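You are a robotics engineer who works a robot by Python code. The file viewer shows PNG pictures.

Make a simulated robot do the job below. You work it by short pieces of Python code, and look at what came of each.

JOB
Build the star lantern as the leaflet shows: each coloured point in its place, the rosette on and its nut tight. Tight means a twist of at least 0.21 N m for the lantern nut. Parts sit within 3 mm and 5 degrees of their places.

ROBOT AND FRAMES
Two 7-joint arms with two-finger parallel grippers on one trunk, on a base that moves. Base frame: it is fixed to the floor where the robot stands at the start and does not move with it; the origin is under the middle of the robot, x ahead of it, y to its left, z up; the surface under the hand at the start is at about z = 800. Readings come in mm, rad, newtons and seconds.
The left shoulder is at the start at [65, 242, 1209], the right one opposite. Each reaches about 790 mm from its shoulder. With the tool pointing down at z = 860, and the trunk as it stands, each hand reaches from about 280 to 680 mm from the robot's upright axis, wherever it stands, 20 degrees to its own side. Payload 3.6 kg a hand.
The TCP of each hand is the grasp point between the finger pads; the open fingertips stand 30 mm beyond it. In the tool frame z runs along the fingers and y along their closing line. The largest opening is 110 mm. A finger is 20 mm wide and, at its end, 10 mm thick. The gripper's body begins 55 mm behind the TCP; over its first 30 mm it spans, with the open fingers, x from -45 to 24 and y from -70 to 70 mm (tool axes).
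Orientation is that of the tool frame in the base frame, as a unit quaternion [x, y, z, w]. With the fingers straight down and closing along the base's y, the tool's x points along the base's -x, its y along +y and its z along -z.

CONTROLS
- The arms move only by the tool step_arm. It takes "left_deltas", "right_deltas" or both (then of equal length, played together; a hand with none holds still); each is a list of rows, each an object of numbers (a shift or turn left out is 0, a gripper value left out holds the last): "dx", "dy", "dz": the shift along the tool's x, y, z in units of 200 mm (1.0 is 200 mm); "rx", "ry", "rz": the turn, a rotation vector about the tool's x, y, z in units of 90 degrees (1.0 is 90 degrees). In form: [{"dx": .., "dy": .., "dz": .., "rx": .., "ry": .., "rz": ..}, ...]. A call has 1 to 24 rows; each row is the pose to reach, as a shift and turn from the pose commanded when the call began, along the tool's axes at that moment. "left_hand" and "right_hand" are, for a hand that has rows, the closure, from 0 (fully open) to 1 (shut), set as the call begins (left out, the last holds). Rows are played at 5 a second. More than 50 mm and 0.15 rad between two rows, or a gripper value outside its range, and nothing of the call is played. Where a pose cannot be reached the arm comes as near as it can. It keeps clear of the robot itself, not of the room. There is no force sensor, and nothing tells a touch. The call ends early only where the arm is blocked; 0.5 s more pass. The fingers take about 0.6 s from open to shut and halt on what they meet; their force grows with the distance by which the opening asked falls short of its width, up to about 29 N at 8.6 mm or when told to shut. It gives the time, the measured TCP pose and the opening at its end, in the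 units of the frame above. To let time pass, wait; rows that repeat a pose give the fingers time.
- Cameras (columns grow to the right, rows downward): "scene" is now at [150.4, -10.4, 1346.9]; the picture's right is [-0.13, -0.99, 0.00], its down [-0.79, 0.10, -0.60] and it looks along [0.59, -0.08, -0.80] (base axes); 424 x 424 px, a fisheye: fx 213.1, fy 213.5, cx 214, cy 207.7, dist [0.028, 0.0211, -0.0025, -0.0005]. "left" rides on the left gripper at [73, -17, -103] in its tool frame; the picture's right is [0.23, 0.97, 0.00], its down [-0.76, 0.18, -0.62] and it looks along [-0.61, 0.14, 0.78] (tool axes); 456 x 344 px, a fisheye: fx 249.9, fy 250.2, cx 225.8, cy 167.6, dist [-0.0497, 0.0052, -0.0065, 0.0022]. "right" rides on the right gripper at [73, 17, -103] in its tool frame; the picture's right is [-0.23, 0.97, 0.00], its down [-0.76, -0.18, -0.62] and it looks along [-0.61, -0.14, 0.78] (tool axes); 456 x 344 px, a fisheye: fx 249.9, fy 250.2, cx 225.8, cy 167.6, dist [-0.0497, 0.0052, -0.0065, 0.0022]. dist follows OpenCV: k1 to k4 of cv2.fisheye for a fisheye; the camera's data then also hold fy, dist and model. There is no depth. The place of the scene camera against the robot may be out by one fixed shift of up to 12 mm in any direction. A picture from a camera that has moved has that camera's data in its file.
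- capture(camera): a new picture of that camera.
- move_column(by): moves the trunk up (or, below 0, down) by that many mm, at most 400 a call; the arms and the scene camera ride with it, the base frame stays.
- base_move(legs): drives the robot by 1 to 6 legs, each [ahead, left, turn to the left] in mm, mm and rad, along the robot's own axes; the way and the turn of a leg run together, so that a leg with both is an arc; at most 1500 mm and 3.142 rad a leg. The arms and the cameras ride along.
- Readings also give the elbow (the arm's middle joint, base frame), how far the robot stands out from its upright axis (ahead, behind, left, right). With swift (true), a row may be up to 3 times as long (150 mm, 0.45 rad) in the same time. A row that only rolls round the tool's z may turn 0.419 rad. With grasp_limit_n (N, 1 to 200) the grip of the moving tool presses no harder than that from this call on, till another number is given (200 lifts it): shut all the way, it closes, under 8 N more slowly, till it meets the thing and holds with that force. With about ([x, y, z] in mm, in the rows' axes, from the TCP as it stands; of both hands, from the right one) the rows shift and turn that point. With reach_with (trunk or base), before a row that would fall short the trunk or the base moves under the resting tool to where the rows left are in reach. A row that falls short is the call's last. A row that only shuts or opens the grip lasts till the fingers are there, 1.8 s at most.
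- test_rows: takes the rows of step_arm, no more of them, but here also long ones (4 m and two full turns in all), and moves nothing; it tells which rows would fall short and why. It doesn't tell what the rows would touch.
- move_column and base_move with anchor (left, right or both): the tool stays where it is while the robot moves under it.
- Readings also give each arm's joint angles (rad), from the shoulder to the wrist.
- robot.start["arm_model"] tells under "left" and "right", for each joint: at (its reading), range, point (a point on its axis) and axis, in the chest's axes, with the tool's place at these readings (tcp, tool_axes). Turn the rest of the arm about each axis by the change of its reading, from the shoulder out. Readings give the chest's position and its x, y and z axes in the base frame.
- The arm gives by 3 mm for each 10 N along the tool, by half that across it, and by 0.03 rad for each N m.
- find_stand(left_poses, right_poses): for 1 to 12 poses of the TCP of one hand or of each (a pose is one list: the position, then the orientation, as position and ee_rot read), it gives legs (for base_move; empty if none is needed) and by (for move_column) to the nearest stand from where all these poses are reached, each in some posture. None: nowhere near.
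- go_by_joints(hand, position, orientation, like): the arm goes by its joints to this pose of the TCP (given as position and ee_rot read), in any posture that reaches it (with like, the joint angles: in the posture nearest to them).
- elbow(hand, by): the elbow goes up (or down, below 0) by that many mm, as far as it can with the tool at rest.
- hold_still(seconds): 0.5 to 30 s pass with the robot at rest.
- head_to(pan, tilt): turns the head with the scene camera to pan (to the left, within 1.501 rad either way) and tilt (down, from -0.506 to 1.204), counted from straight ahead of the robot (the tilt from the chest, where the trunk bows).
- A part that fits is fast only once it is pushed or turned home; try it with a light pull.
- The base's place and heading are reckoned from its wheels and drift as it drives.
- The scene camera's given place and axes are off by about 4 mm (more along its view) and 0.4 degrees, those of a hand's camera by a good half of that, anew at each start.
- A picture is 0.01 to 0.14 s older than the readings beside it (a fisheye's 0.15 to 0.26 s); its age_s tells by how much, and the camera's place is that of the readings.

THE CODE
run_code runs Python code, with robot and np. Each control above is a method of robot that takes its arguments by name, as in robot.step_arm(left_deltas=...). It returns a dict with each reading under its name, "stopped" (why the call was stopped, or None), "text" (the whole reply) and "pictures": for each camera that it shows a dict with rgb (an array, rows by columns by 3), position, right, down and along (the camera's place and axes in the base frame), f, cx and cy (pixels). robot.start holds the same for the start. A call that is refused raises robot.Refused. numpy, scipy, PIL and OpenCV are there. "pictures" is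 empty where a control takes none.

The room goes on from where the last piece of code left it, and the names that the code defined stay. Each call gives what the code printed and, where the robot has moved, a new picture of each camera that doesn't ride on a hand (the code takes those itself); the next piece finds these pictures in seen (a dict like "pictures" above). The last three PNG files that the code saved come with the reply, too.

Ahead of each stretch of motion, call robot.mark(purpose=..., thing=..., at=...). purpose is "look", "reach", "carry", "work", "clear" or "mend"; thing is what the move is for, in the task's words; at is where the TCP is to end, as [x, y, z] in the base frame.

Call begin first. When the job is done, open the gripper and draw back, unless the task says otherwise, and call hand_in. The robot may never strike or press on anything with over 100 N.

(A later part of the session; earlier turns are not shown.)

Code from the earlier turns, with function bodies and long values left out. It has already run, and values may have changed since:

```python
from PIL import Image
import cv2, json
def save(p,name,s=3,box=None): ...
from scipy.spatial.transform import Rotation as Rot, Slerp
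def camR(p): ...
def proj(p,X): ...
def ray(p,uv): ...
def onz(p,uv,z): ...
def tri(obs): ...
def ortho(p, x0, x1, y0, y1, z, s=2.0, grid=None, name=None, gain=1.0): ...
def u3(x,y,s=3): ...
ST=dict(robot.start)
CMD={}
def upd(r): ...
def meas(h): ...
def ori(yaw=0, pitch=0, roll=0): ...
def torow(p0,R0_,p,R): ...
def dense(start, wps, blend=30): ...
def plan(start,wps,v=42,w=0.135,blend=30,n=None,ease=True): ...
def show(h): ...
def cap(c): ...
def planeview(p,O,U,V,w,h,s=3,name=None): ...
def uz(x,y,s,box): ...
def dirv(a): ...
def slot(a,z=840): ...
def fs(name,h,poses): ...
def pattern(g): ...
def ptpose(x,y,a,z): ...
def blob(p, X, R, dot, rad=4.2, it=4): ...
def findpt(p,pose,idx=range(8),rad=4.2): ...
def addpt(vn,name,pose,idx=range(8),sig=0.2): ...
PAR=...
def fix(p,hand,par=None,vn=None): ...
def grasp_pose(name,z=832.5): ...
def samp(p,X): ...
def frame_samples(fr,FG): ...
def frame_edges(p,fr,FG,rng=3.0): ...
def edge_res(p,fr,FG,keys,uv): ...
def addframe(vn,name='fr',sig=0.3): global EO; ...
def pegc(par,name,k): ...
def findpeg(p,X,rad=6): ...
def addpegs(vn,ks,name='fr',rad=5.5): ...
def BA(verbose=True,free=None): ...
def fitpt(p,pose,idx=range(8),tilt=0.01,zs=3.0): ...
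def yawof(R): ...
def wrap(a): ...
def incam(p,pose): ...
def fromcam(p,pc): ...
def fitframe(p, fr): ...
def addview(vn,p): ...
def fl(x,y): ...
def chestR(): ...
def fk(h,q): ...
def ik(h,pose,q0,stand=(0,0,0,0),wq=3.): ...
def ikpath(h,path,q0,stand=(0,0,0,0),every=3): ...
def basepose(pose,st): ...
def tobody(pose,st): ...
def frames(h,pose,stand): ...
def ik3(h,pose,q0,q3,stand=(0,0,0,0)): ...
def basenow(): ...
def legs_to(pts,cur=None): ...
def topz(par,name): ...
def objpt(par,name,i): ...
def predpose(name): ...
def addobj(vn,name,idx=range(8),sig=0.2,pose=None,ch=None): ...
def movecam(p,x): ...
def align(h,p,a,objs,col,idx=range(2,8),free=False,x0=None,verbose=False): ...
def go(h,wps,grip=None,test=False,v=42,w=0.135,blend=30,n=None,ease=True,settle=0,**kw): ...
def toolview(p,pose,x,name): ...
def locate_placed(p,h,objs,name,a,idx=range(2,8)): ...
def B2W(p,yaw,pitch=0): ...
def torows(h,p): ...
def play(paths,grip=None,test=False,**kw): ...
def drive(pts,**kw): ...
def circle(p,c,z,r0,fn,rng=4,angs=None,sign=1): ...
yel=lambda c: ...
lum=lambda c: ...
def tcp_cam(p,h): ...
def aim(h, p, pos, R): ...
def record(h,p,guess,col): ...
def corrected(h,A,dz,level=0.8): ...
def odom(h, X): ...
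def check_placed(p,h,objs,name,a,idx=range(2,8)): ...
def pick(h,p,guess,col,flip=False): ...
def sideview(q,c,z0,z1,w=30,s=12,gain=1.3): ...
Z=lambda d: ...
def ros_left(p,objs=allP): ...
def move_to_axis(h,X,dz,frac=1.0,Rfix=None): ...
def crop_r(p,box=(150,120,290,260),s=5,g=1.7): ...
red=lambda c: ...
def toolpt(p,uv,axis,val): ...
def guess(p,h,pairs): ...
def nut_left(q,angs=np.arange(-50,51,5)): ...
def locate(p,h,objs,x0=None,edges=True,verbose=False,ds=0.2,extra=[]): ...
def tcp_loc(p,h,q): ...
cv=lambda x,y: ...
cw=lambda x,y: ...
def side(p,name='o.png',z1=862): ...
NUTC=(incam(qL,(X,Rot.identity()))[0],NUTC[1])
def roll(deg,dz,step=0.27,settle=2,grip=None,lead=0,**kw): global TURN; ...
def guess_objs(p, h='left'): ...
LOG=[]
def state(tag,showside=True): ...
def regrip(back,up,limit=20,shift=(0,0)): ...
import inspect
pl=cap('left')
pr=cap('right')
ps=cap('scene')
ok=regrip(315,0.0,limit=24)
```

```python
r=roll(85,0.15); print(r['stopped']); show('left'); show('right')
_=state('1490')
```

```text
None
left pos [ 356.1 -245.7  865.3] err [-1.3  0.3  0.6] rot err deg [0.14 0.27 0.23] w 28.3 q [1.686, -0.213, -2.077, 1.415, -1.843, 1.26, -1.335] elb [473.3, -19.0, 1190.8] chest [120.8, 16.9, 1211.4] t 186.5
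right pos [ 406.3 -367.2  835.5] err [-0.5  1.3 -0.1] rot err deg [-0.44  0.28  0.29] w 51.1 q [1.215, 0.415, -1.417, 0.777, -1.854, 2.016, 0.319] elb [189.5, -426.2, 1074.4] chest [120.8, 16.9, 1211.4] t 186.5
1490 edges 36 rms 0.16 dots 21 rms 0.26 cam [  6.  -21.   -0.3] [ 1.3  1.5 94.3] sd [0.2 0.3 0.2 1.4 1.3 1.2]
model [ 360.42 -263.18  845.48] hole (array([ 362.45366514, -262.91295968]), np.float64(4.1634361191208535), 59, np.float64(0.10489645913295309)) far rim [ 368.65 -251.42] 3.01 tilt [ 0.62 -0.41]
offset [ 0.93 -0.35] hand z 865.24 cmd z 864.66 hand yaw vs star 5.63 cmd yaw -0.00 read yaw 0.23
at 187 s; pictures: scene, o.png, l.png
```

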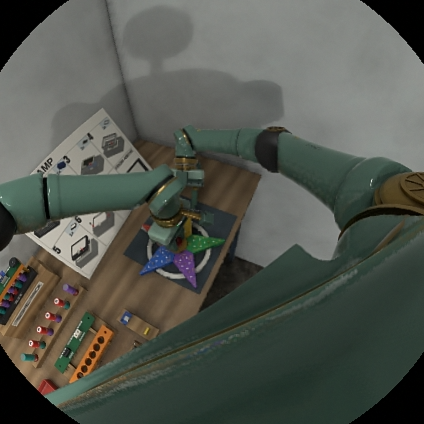

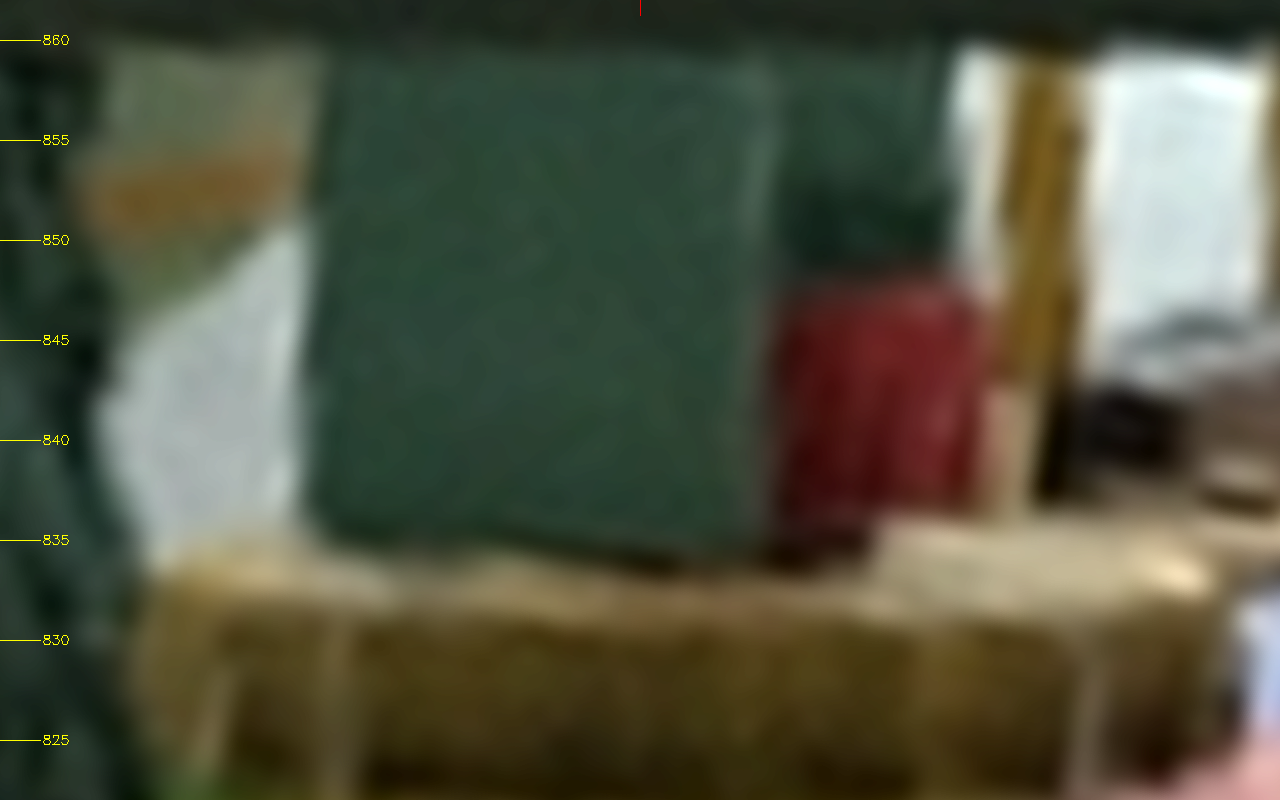

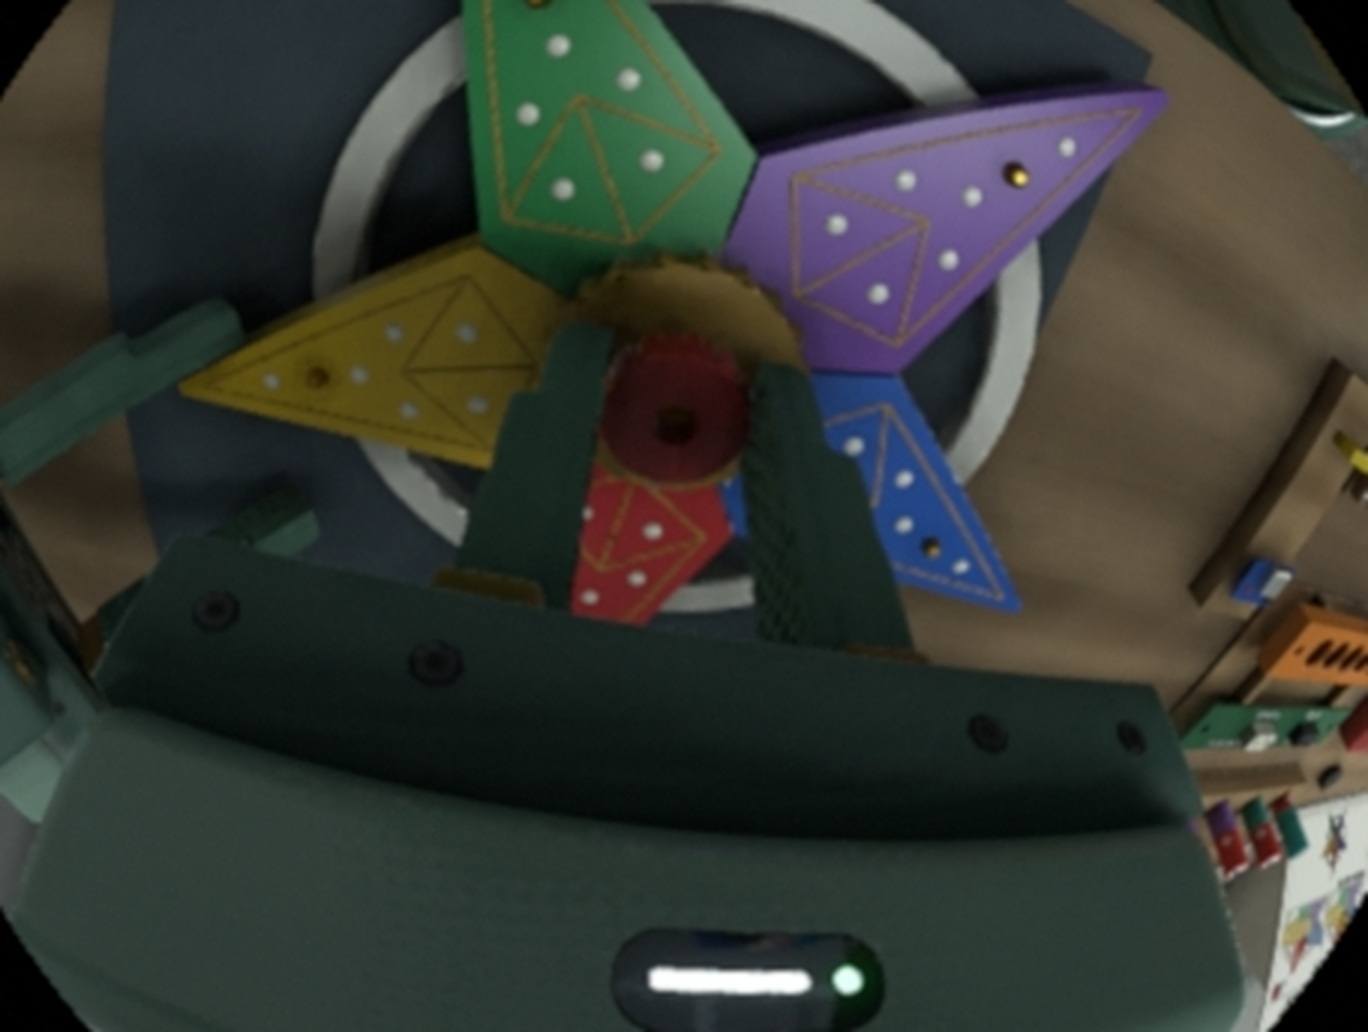

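```python
def rd(n=1):
    print('R', np.round(ST['right']['position'],2) if isinstance(ST.get('right'),dict) else '')
r=roll(35,0.0,step=0.2); print(r['stopped']); show('left'); show('right')
print(r['text'][:1500])
_=state('1525')
```

```text
None
left pos [ 355.1 -244.9  866.1] err [-2.3  1.1  1.4] rot err deg [ 0.02 -0.07  0.81] w 28.4 q [1.716, -0.229, -2.112, 1.422, -1.796, 1.216, -1.916] elb [468.2, -21.3, 1199.8] chest [120.8, 16.9, 1211.4] t 188.0
right pos [ 406.  -367.6  835.6] err [-0.8  0.9  0. ] rot err deg [-0.51  0.29  0.47] w 51.1 q [1.216, 0.415, -1.419, 0.775, -1.855, 2.018, 0.318] elb [188.3, -424.2, 1074.8] chest [120.8, 16.9, 1211.4] t 188.0
t: 188.0
left_position: [355.1, -244.9, 866.1]
left_ee_rot: [0.294, 0.956, 0.0, 0.0]
left_gripper_width: 28.4
left_joint angles: [1.716, -0.229, -2.112, 1.422, -1.796, 1.216, -1.916]
left_elbow: [468.2, -21.3, 1199.8]
right_position: [406.0, -367.6, 835.6]
right_ee_rot: [0.75, -0.542, -0.31, -0.219]
right_gripper_width: 51.1
right_joint angles: [1.216, 0.415, -1.419, 0.775, -1.855, 2.018, 0.318]
right_elbow: [188.3, -424.2, 1074.8]
left joints allow a turn about the tool's z of: [1.047, -5.411]
trunk travel left (down, up): [-324.0, 439.0]
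robot x, y, heading: [81.5, 39.9, -0.548]
stands out: [649.0, 321.0, 306.0, 407.0]
chest position: [120.8, 16.9, 1211.4]
chest axes: [[0.8494, -0.5123, -0.1267], [0.5165, 0.8563, 0.0001], [0.1085, -0.0655, 0.9919]]
head pan, tilt: [-0.602, 0.951]
1525 edges 38 rms 0.17 dots 20 rms 0.25 cam [  3.5 -22.1  -0.6] [ 0.8  1.8 97.6] sd [0.2 0.3 0.2 1.3 1.3 1.3]
model [ 359.92 -262.13  845.49] hole (array([ 362.49874909, -263.19423361]), np.float64(4.253997728399464), 43, np.float64(0.0652267296659339)) far rim [ 369.67 -274.02] 1.88 tilt [ 0.25 -0.45]
offset [ 0.97 -0.63] hand z 865.47 cmd z 864.66 hand yaw vs star -28.60 cmd yaw -35.00 read yaw -34.19
at 188 s; pictures: scene, o.png, l.png
```

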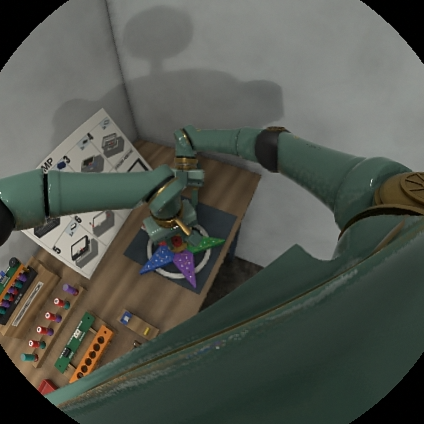

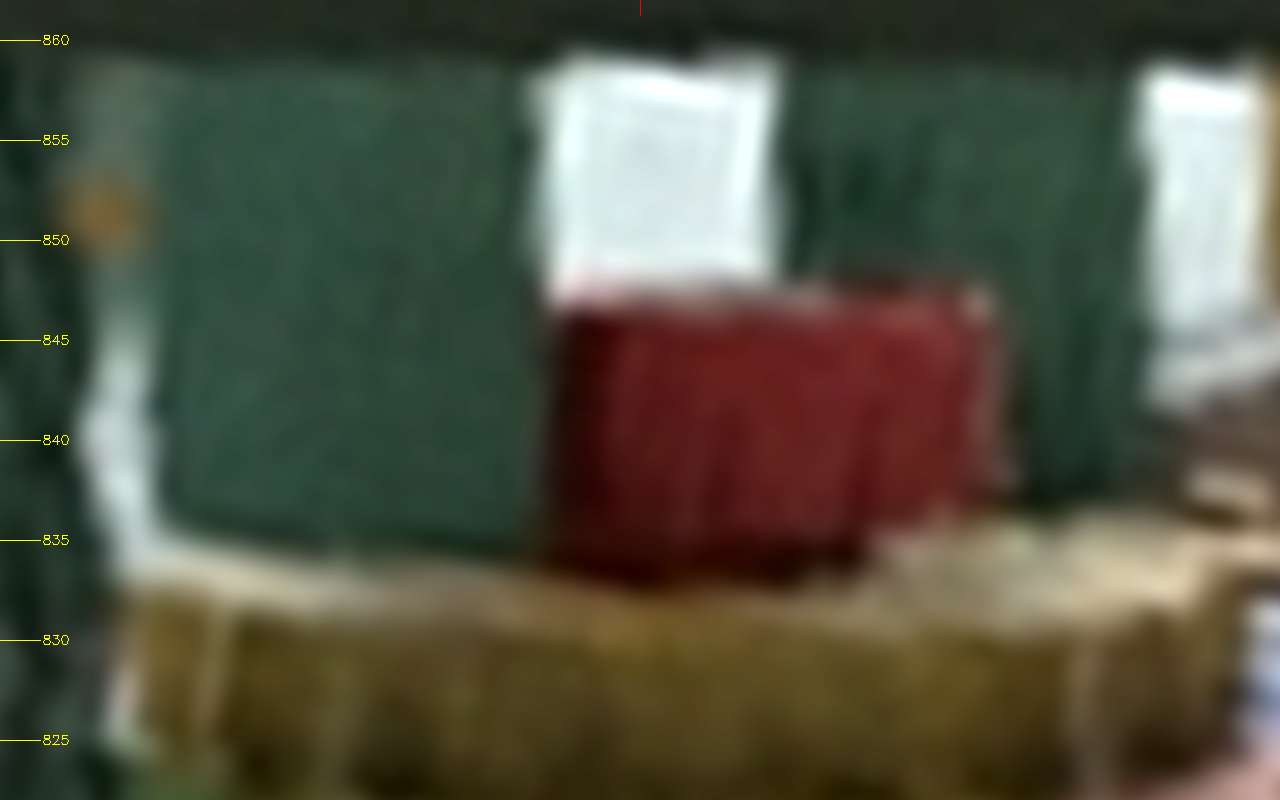

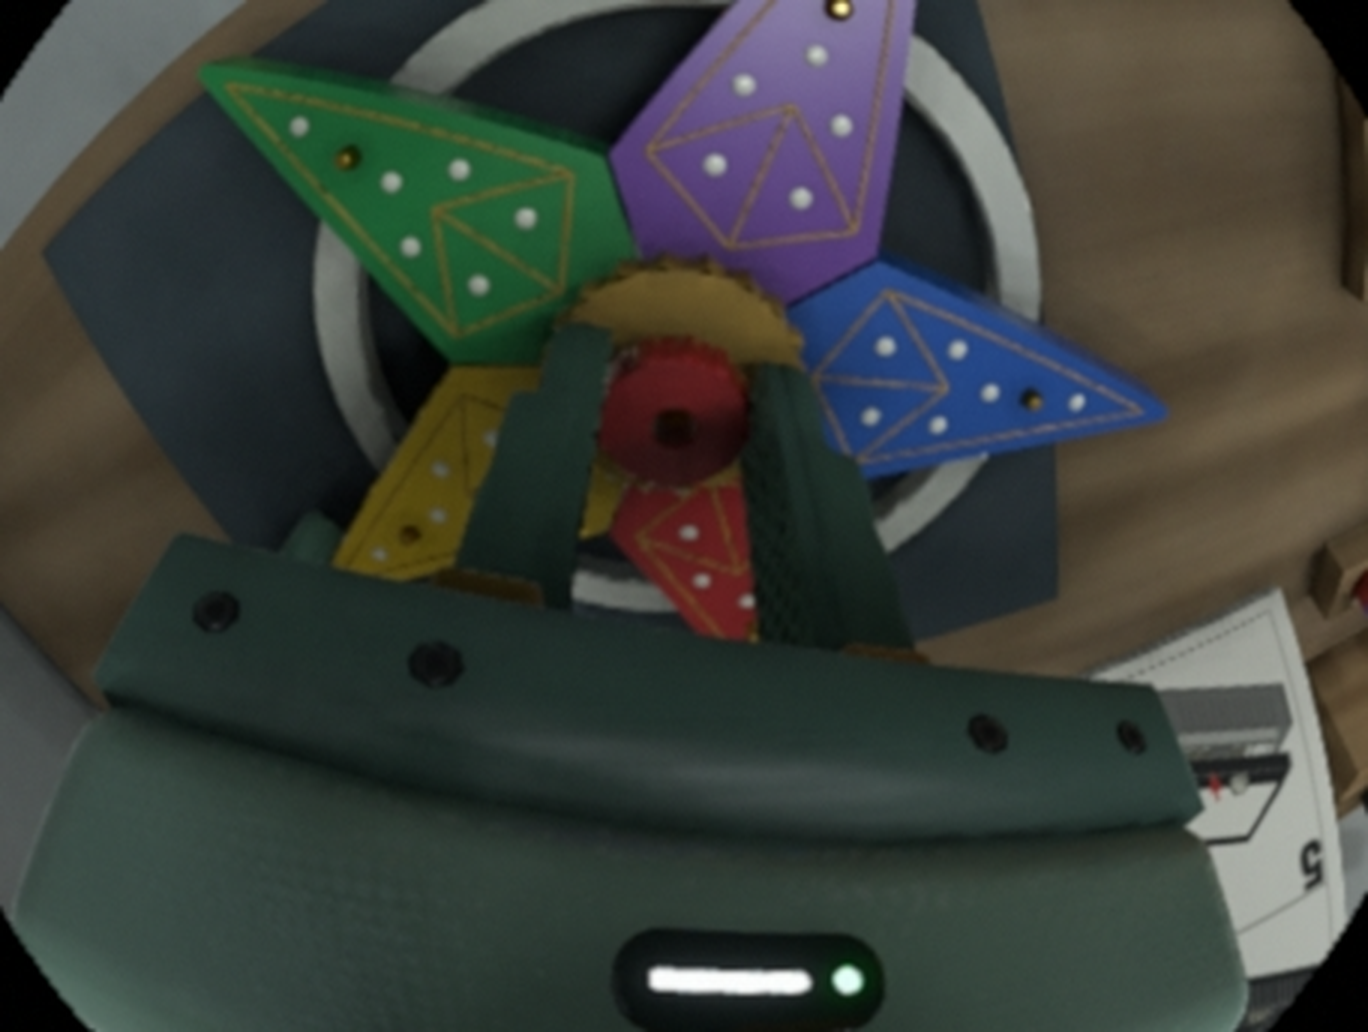

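```python
ims=[]
for L in LOG[-4:]:
    a=L[1]['rgb'][100:172,188:262].astype(float)
    a=np.clip(a/np.percentile(a,99)*255,0,255).astype(np.uint8)
    ims.append(cv2.resize(a,None,fx=7,fy=7,interpolation=cv2.INTER_CUBIC))
    print(L[0],L[1]['w'],L[2]['w'])
Image.fromarray(np.vstack([np.hstack(ims[:2]),np.hstack(ims[2:])])).save('n.png')
for L in LOG:
    try:
        e=(L[1]['tcp'][1]*L[6][1].inv()).as_rotvec()
        print(L[0],'L err deg',np.degrees(e).round(2),'R quat',L[2]['tcp'][1].as_quat().round(4),L[2]['tcp'][0],L[2]['w'], 'cam axes', L[2]['right'],L[2]['down'])
    except Exception as ex: print(L[0],ex)
```

```text
1255 28.9 50.5
1405 28.9 50.5
1490 28.3 51.1
1525 28.4 51.1
set L err deg [-0.24  0.3   0.21] R quat [ 0.7481 -0.5431 -0.31   -0.222 ] [ 406.3 -367.3  835.4] 50.4 cam axes [-0.975  -0.1507  0.1633] [0.1403 0.1518 0.9783]
110 L err deg [ 0.21  0.1  -0.24] R quat [ 0.7481 -0.5431 -0.31   -0.222 ] [ 406.2 -367.1  835.5] 50.4 cam axes [-0.975  -0.1508  0.1632] [0.1402 0.152  0.9783]
310 L err deg [ 0.02 -0.07 -0.16] R quat [ 0.7481 -0.5431 -0.31   -0.222 ] [ 406.  -366.8  835.7] 50.4 cam axes [-0.975  -0.1492  0.1644] [0.1416 0.1525 0.9781]
regrip2 L err deg [ 0.07 -0.17 -0.08] R quat [ 0.7481 -0.5431 -0.31   -0.222 ] [ 406.3 -367.3  835.4] 50.4 cam axes [-0.975  -0.1493  0.1646] [0.142  0.1518 0.9782]
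625 L err deg [ 0.02 -0.07 -0.34] R quat [ 0.7481 -0.5431 -0.31   -0.222 ] [ 406.2 -367.3  835.4] 50.4 cam axes [-0.975  -0.1492  0.1647] [0.142  0.1519 0.9781]
regrip3 L err deg [0.02 0.18 0.03] R quat [ 0.7481 -0.5431 -0.31   -0.222 ] [ 406.3 -367.3  835.5] 50.4 cam axes [-0.975  -0.1493  0.1647] [0.142  0.152  0.9781]
940 L err deg [ 0.01  0.09 -0.02] R quat [ 0.7487 -0.5428 -0.3099 -0.2209] [ 406.3 -367.2  835.6] 50.4 cam axes [-0.9747 -0.1504  0.1651] [0.1421 0.1528 0.978 ]
regrip4 L err deg [-0.34  0.13  0.28] R quat [ 0.7481 -0.5431 -0.31   -0.222 ] [ 406.5 -366.9  835.5] 50.5 cam axes [-0.9749 -0.1494  0.1648] [0.1421 0.1523 0.9781]
1255 L err deg [-0.08  0.16 -0.02] R quat [ 0.7481 -0.5431 -0.31   -0.222 ] [ 406.3 -367.3  835.4] 50.5 cam axes [-0.9745 -0.1518  0.1655] [0.1425 0.151  0.9782]
1405 L err deg [ 0.02 -0.07  0.22] R quat [ 0.7481 -0.5431 -0.31   -0.222 ] [ 406.4 -367.4  835.4] 50.5 cam axes [-0.9745 -0.1516  0.1656] [0.1426 0.1509 0.9782]
1490 L err deg [0.14 0.27 0.23] R quat [ 0.7489 -0.5429 -0.3099 -0.22  ] [ 406.3 -367.2  835.5] 51.1 cam axes [-0.974  -0.1527  0.1668] [0.143  0.1554 0.9775]
1525 L err deg [ 0.02 -0.07  0.81] R quat [ 0.7499 -0.5419 -0.3099 -0.219 ] [ 406.  -367.6  835.6] 51.1 cam axes [-0.9738 -0.1542  0.167 ] [0.143  0.1558 0.9774]
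at 188 s; pictures: n.png
```

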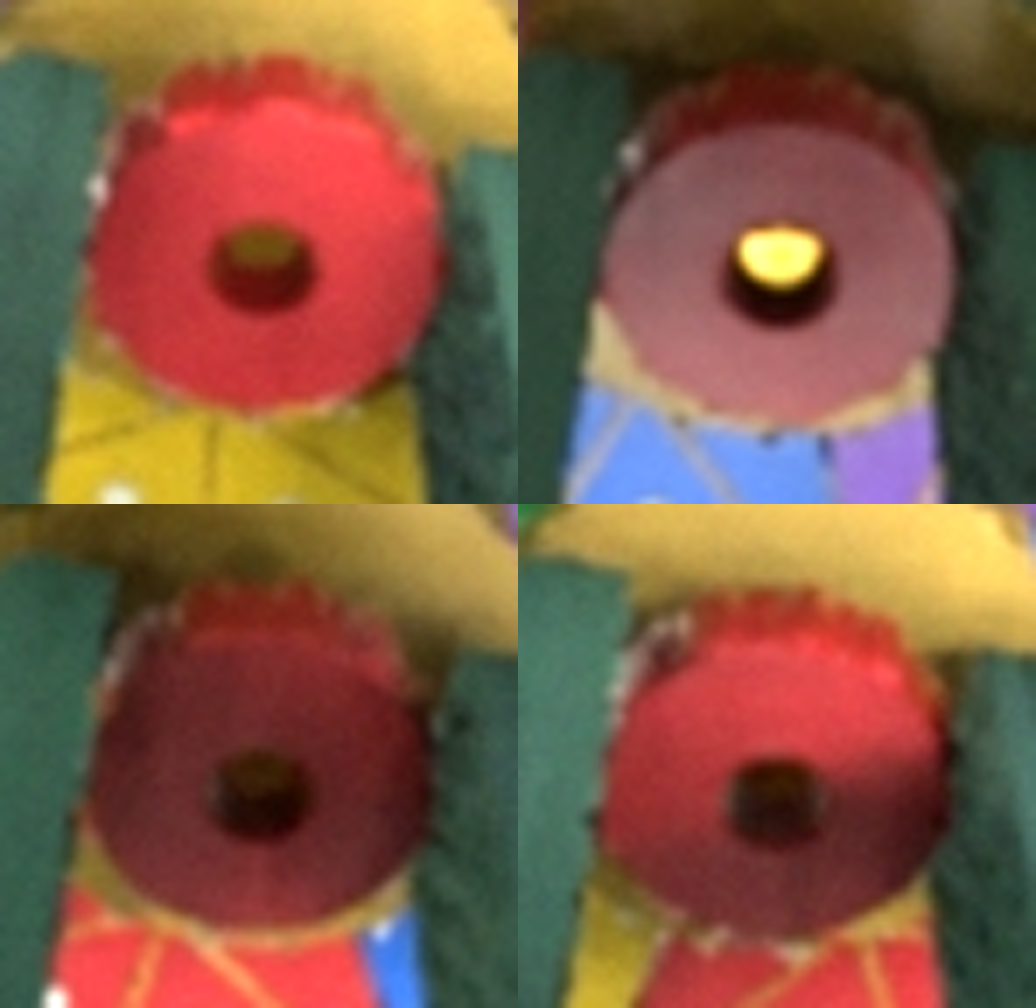

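```python
import builtins
from scipy import ndimage as ndi
def unwrapn(p,q,Rr=None):
    X,Rr=fromcam(q,NUTC); z=X[2]
    c=circle(q,X,z,4.1,red,2.5,sign=-1)[0]
    d=np.degrees(np.arctan2(*(X-q['position'])[[1,0]]))
    A=np.radians(d+np.arange(-80,80,.25))
    out=[]
    for zz in np.arange(z-13,z+5,.1):
        P=np.c_[c[0]+14.5*np.cos(A+np.pi),c[1]+14.5*np.sin(A+np.pi),np.full(len(A),zz)]
        uv=np.array([proj(q,x) for x in P[::8]]); uv=np.c_[np.interp(np.arange(len(A)),np.arange(len(A))[::8],uv[:,0]),np.interp(np.arange(len(A)),np.arange(len(A))[::8],uv[:,1])]
        out.append(np.stack([ndi.map_coordinates(p['rgb'][...,k].astype(float),[uv[:,1],uv[:,0]],order=3) for k in range(3)],-1))
    return np.array(out)[::-1]
ims=[]
for L in LOG[-4:]:
    a=unwrapn(L[1],L[3]); a=np.clip(a/np.percentile(a,97)*255,0,255).astype(np.uint8); ims.append(cv2.resize(a,None,fx=1.8,fy=1.3))
Image.fromarray(np.vstack(ims)).save('n.png')
```

```text
at 188 s; pictures: n.png
```

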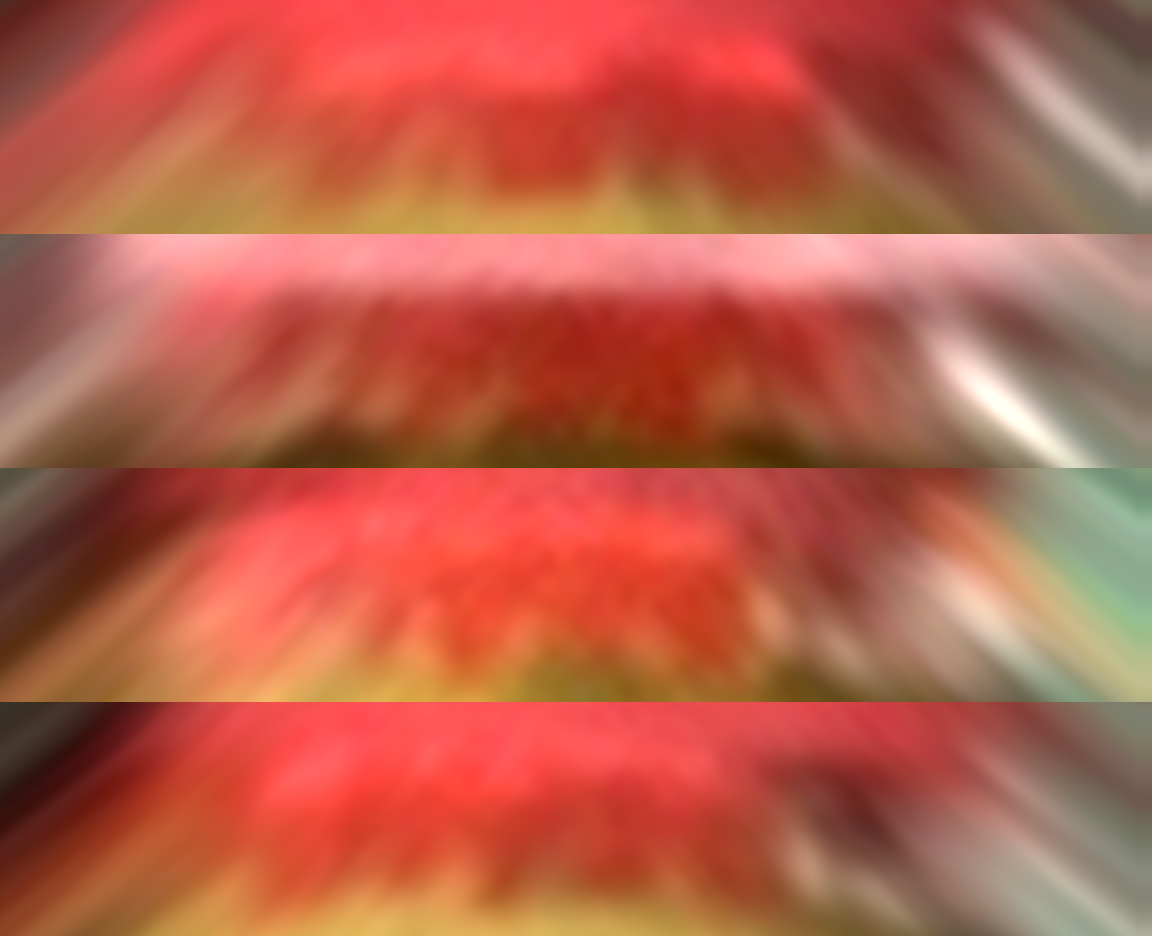

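```python
pl0=cap('left'); pr0=cap('right')
robot.mark(purpose='clear',thing='lantern nut',at=[356,-246,865])
r=go('left',[CMD['left']],grip=0.55,n=1); show('left'); show('right')
pl1,pr1,q1=state('released')
print('spring back (read) deg',np.degrees((pl1['tcp'][1]*pl0['tcp'][1].inv()).as_rotvec()).round(3))
print('cam spring back deg',np.degrees(Rot.from_matrix(camR(pl1)@np.linalg.inv(camR(pl0))).as_rotvec()).round(3), pl1['position']-pl0['position'])
print('right cam spring back deg',np.degrees(Rot.from_matrix(camR(pr1)@np.linalg.inv(camR(pr0))).as_rotvec()).round(3), pr1['position']-pr0['position'])
```

```text
left pos [ 355.5 -246.4  866.3] err [-1.9 -0.4  1.6] rot err deg [ 0.24 -0.14  0.2 ] w 49.4 q [1.716, -0.23, -2.112, 1.414, -1.791, 1.22, -1.934] elb [469.3, -23.4, 1199.9] chest [120.6, 16.7, 1211.4] t 189.3
right pos [ 406.2 -367.6  835.7] err [-0.6  0.9  0.1] rot err deg [-0.32  0.2   0.34] w 50.6 q [1.215, 0.414, -1.415, 0.777, -1.852, 2.016, 0.323] elb [188.7, -421.8, 1075.0] chest [120.6, 16.7, 1211.4] t 189.3
released edges 42 rms 0.13 dots 19 rms 0.24 cam [  3.3 -21.4  -0.2] [ 2.8 -1.3 77. ] sd [0.2 0.3 0.2 1.3 1.3 1.4]
model [ 358.75 -264.25  846.64] hole (array([ 361.70215159, -262.87132041]), np.float64(4.114478784620972), 60, np.float64(0.07514746177318576)) far rim [ 360.49 -263.15] 14.41 tilt [ 0.13 -0.59]
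offset [ 0.17 -0.31] hand z 866.70 cmd z 864.66 hand yaw vs star -30.39 cmd yaw -35.00 read yaw -34.80
spring back (read) deg [ 0.219 -0.067 -0.615]
cam spring back deg [ 0.022  0.067 -0.578] [-0.5 -0.9  0.7]
right cam spring back deg [ 0.205 -0.088 -0.235] [ 0.  -0.1  0.5]
at 189 s; pictures: scene, o.png, l.png
```

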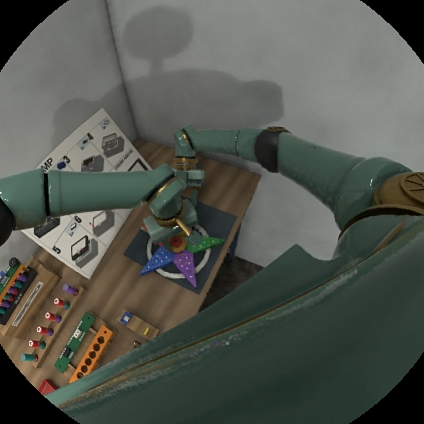

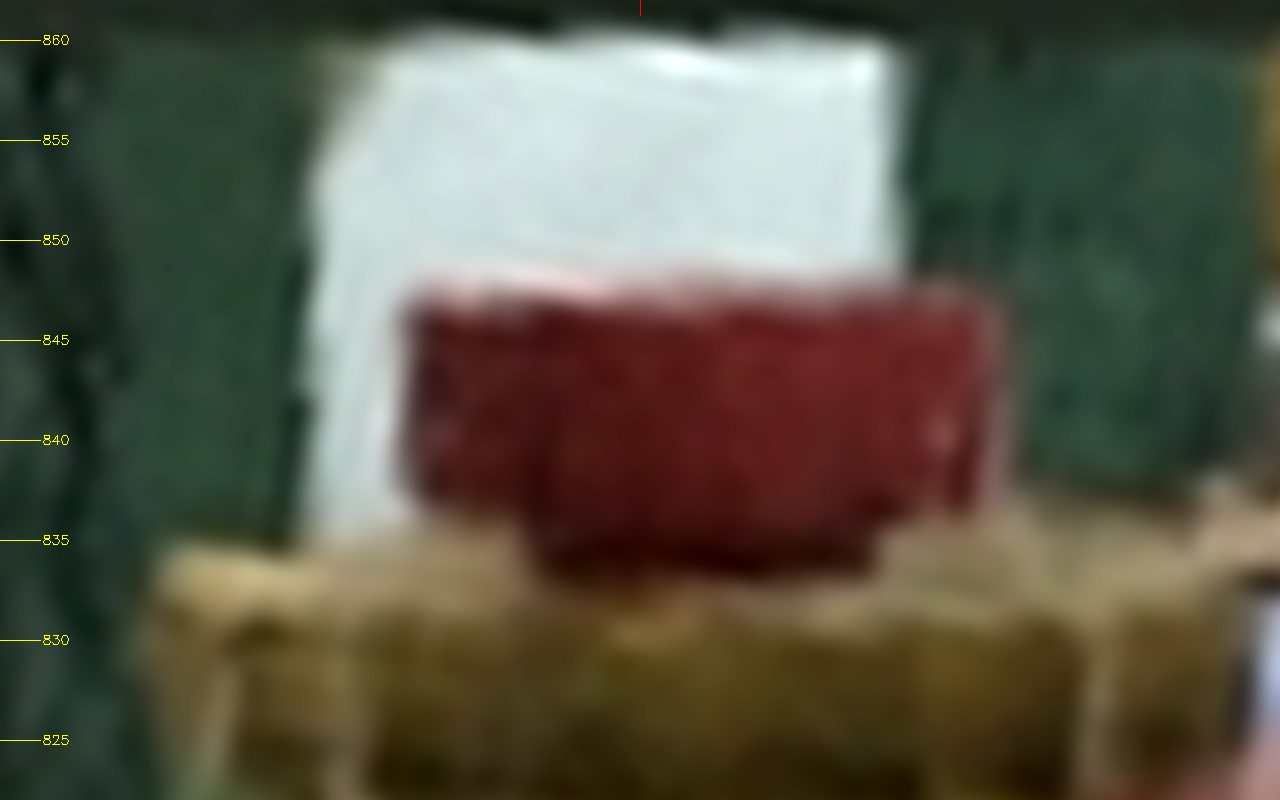

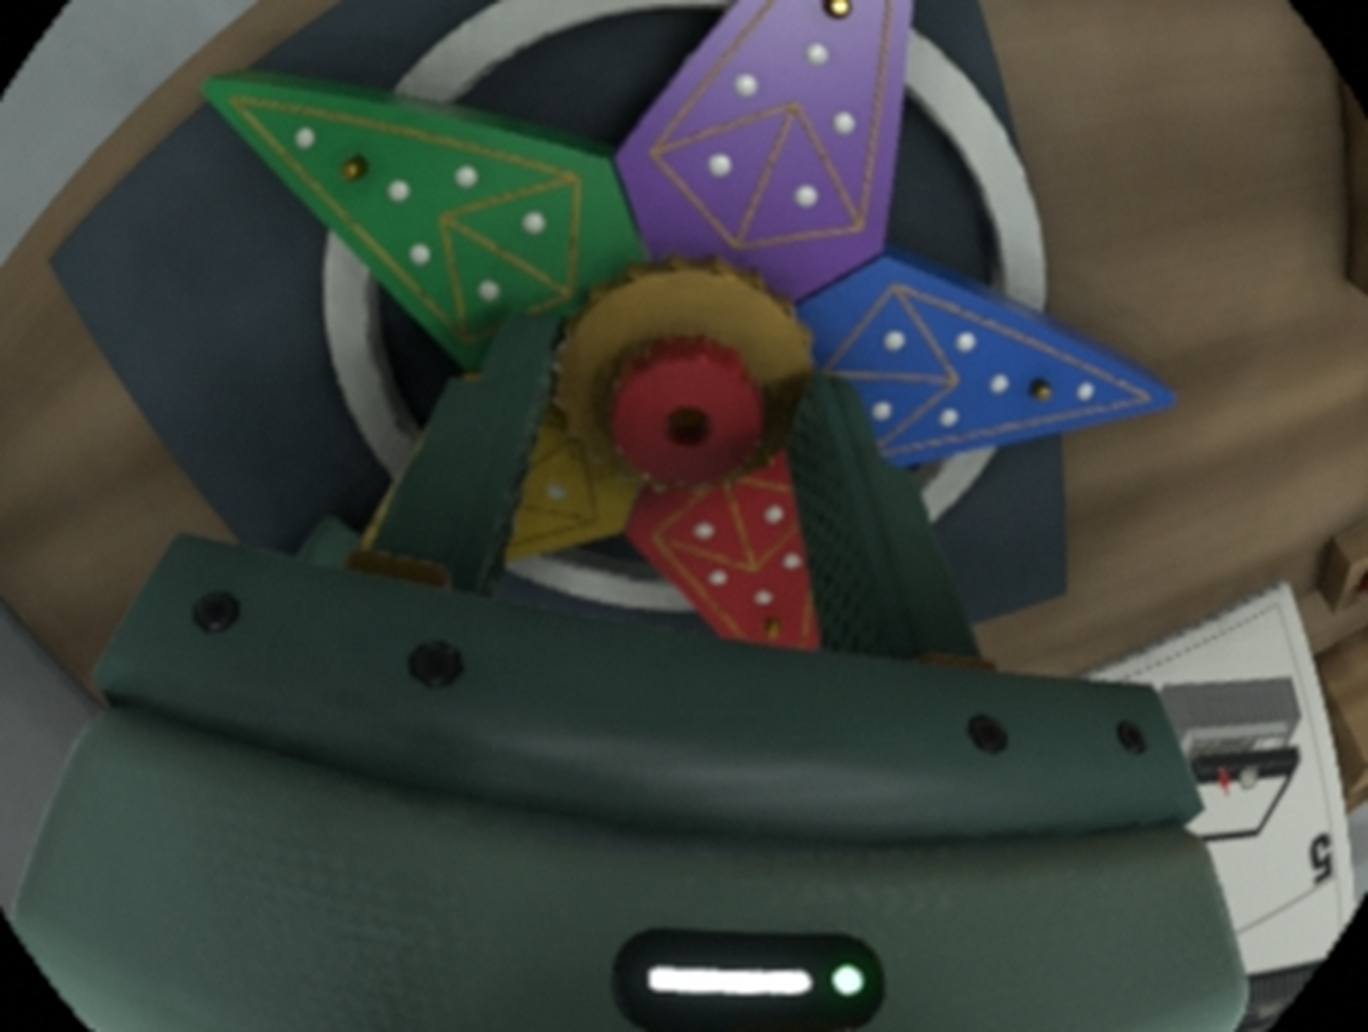

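```python
pL,RL=CMD['left']; pR,RR=CMD['right']
PL=plan(CMD['left'],[(pL+[0,0,55],RL),(np.array([305,-185,990.]),RL)],30,0.135,30,None,True)
PR=plan(CMD['right'],[(pR+[-6,-5,6],RR),(pR+[-12,-8,50],RR),(np.array([380,-372,960.]),RR)],30,0.135,8,None,True)
print(len(PL),len(PR))
for a in PL: print('L',a[0].round(1))
for a in PR: print('R',a[0].round(1))
print(play({'left':PL,'right':PR},test=True)['text'])
```

```text
7 6
L [ 357.4 -246.   879.2]
L [ 356.2 -244.6  905.4]
L [ 348.9 -236.2  929.1]
L [ 336.7 -221.9  947.5]
L [ 323.7 -206.8  964.8]
L [ 310.8 -191.8  982.2]
L [ 305. -185.  990.]
R [ 400.3 -373.7  846.7]
R [ 396.7 -375.6  872.3]
R [ 392.4 -375.7  897.8]
R [ 387.3 -374.2  923.2]
R [ 382.3 -372.7  948.6]
R [ 380. -372.  960.]
every row is in reach
at 189 s; pictures: scene
```

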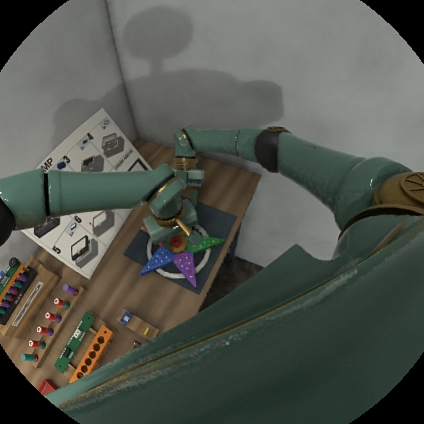

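```python
robot.mark(purpose='clear',thing='star lantern',at=[305,-185,990])
r=play({'left':PL+[PL[-1]],'right':PR},grip={'left':0,'right':0}); print(r['stopped']); show('left'); show('right')
import time; time.sleep(0.4)
plF=cap('left'); prF=cap('right'); psF=cap('scene')
save(plF,'l.png',3); save(prF,'r.png',2); save(psF,'s.png',3)
```

```text
None
left pos [ 304.6 -184.8  991.5] err [-0.4  0.2  1.5] rot err deg [ 0.13 -0.11  0.2 ] w 109.8 q [1.993, -0.098, -1.892, 1.881, -1.765, 1.367, -1.703] elb [484.2, 10.3, 1291.8] chest [119.9, 17.1, 1213.0] t 191.1
right pos [ 380.5 -370.1  961. ] err [0.5 1.9 1. ] rot err deg [-0.34  0.34  0.4 ] w 109.9 q [1.347, 0.67, -1.351, 1.258, -1.813, 2.128, 0.572] elb [133.9, -475.6, 1128.0] chest [119.9, 17.1, 1213.0] t 191.1
at 191 s; pictures: scene, l.png, r.png, s.png
```

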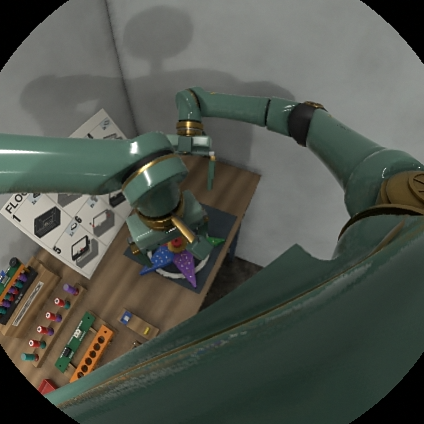

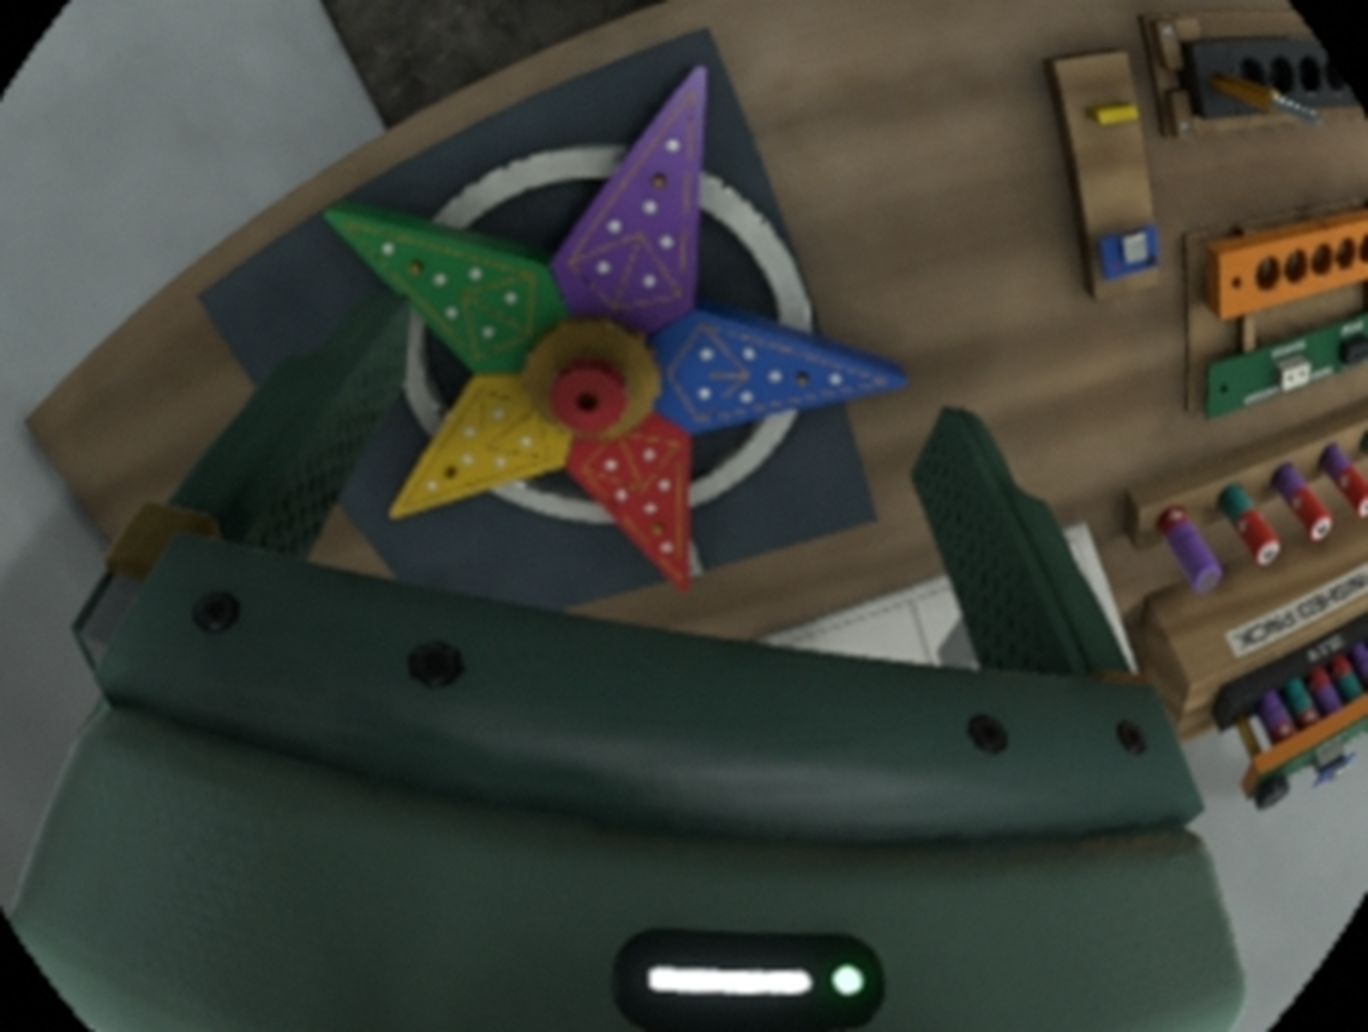

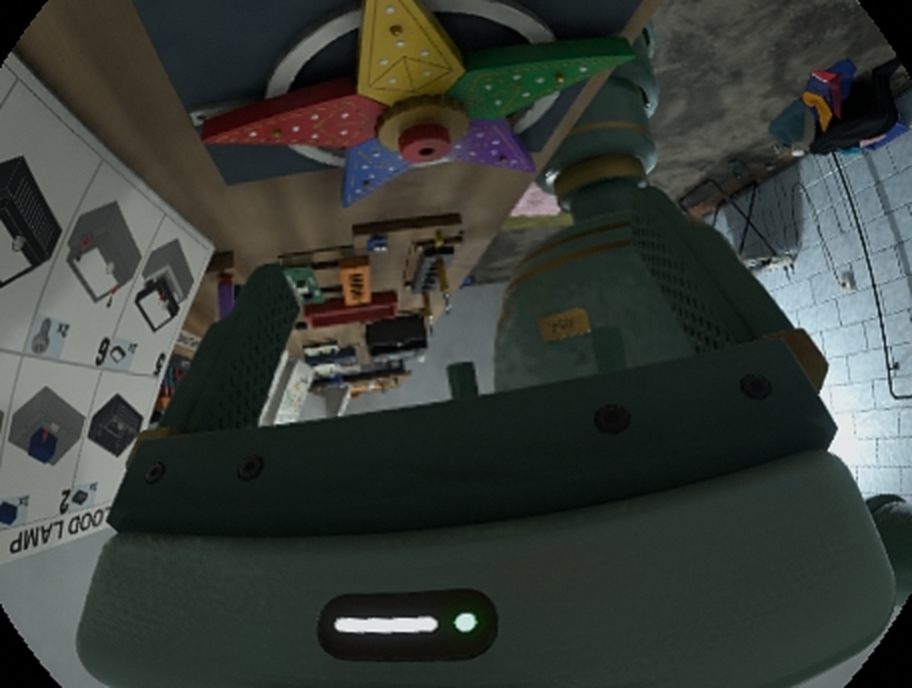

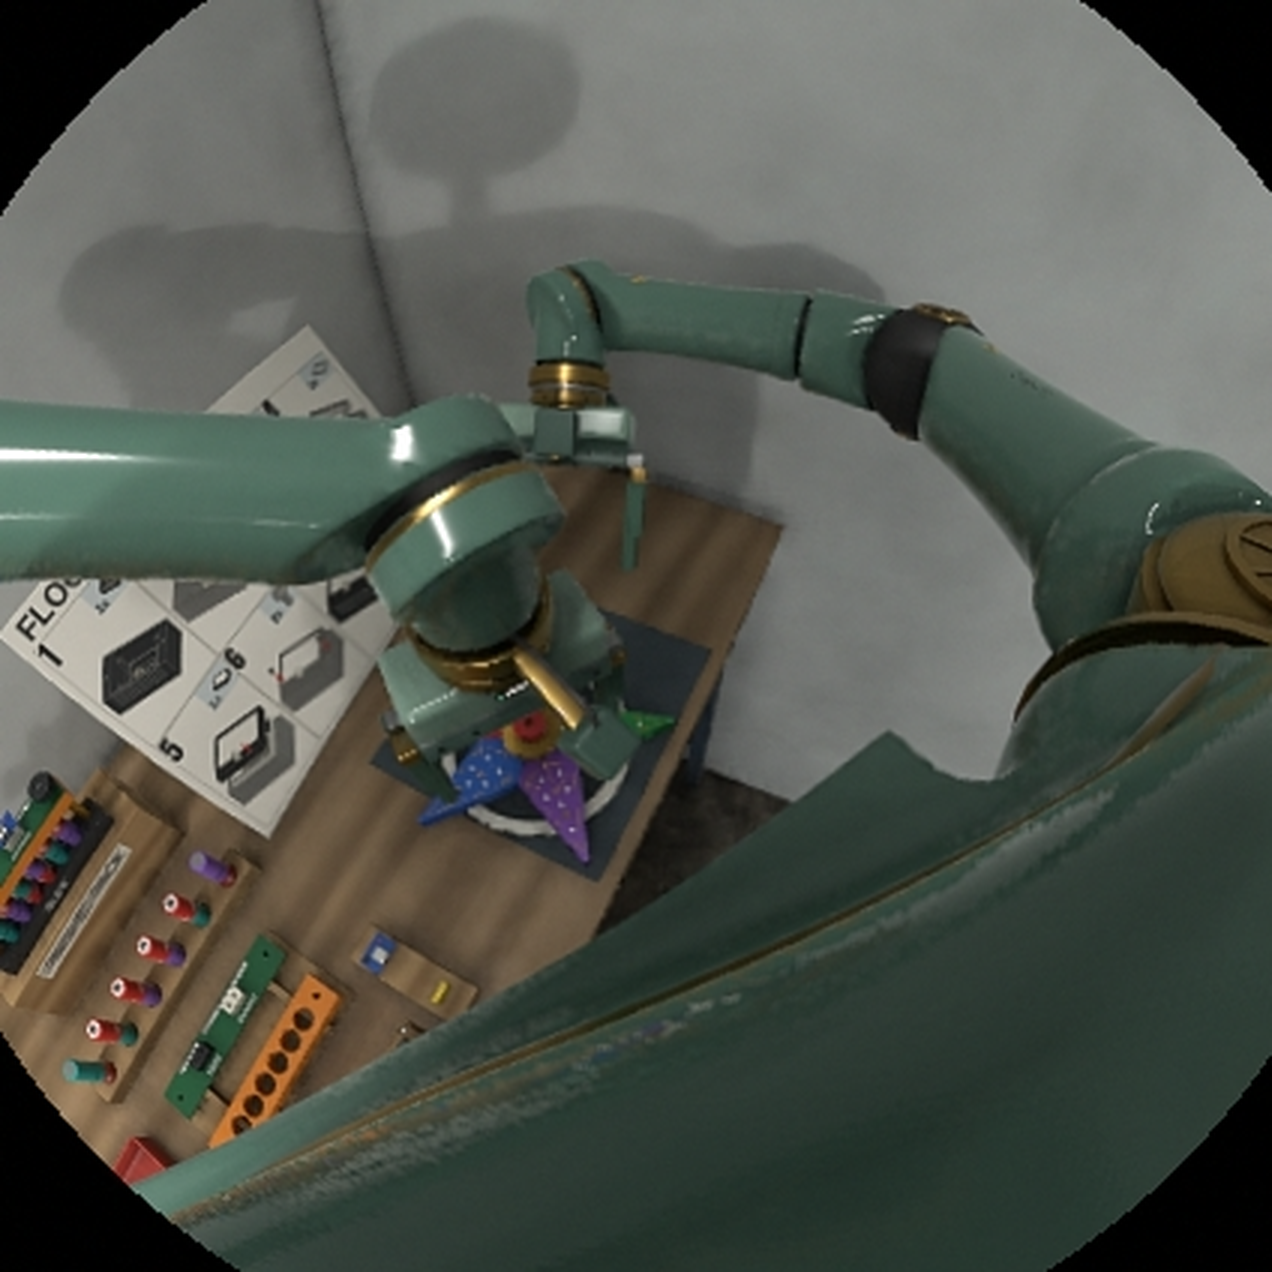

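```python
allo={n:list(range(2,8)) for n in('redP','yellowP','greenP','purpleP','blueP')}
pk=cap('left')
q,info=locate(pk,'left',allo,ds=0.5,verbose=True); print(info)
for n,a in(('redP',0),('yellowP',-72),('greenP',-144),('purpleP',144),('blueP',72)):
    o={k:v for k,v in allo.items() if k!=n}
    try: check_placed(pk,'left',o,n,a)
    except Exception as e: print(n,e)
f_=PAR['fr']
im=planeview(q,np.array([f_[0]+140,f_[1]+140,topz(PAR,'redP')]),[0,-1,0],[-1,0,0],280,280,4)
Image.fromarray(np.clip(im*1.4,0,255).astype(np.uint8)).save('top.png')
save(cap('right'),'r.png',6,(90,0,330,110))
```

```text
[(('redP', 2), [0.0, 0.3]), (('redP', 3), [-0.3, 0.2]), (('redP', 4), [-0.2, 0.1]), (('redP', 5), [-0.1, 0.3]), (('redP', 6), [-0.1, 0.2]), (('redP', 7), [0.0, 0.3]), (('yellowP', 2), [-0.2, 0.3]), (('yellowP', 3), [-0.1, 0.2]), (('yellowP', 4), [-0.3, 0.4]), (('yellowP', 5), [-0.2, 0.3]), (('yellowP', 6), [-0.2, 0.3]), (('yellowP', 7), [-0.4, 0.2]), (('greenP', 2), [0.1, 0.3]), (('greenP', 3), [0.1, 0.3]), (('greenP', 4), [0.0, 0.2]), (('greenP', 5), [0.1, 0.3]), (('greenP', 6), [0.0, 0.3]), (('greenP', 7), [-0.1, 0.2]), (('purpleP', 2), [-0.3, 0.4]), (('purpleP', 3), [-0.3, 0.4]), (('purpleP', 4), [-0.3, 0.4]), (('purpleP', 5), [-0.3, 0.3]), (('purpleP', 6), [-0.4, 0.4]), (('purpleP', 7), [-0.5, 0.3]), (('blueP', 2), [-0.2, 0.1]), (('blueP', 3), [0.0, 0.2]), (('blueP', 4), [0.0, -0.0]), (('blueP', 5), [-0.1, -0.1]), (('blueP', 6), [-0.2, 0.0]), (('blueP', 7), [-0.1, -0.2])]
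edges 60 rms 0.34 dots 30 rms 0.25 cam [  0.9 -29.5  -4.2] [-0.  -2.1 77.7] sd [0.5 0.5 0.5 1.5 1.9 2. ]
edges 60 rms 0.37 dots 24 rms 0.19 cam [  1.3 -30.1  -3.7] [ 1.  -0.1 79.7] sd [0.4 0.4 0.3 1.2 1.4 1. ]
redP inner [ 0.31 -0.26 -1.07] outer [ 0.31 -0.42 -1.13] tilt [ 0.05 -0.33] rms 0.08
edges 60 rms 0.36 dots 24 rms 0.17 cam [  1.1 -30.3  -3.9] [ 1.7 -1.2 79.4] sd [0.4 0.4 0.3 1.2 1.4 1. ]
yellowP inner [-0.47 -0.1  -0.14] outer [ 0.04  0.07 -0.69] tilt [ 0.53 -0.35] rms 0.05
edges 60 rms 0.39 dots 24 rms 0.18 cam [  1.4 -30.4  -3.3] [ 2.2  0.4 79.3] sd [0.4 0.4 0.4 1.3 1.7 1. ]
greenP inner [-0.25 -0.28 -0.22] outer [-0.24 -0.29 -0.6 ] tilt [-0.4  -0.05] rms 0.02
edges 60 rms 0.36 dots 24 rms 0.18 cam [  1.3 -29.3  -3.9] [-0.7 -0.5 77.4] sd [0.4 0.5 0.3 1.3 1.5 1.2]
purpleP inner [-0.43  0.18  0.18] outer [-0.18  0.52  0.13] tilt [0.27 0.45] rms 0.02
edges 60 rms 0.38 dots 24 rms 0.18 cam [  1.7 -30.1  -3.4] [ 2.   0.7 78.1] sd [0.4 0.4 0.4 1.4 1.5 1.1]
blueP inner [-0.08 -0.12 -0.22] outer [-0.02 -0.15  0.76] tilt [-0.15 -0.9 ] rms 0.07
at 191 s; pictures: top.png, r.png
```

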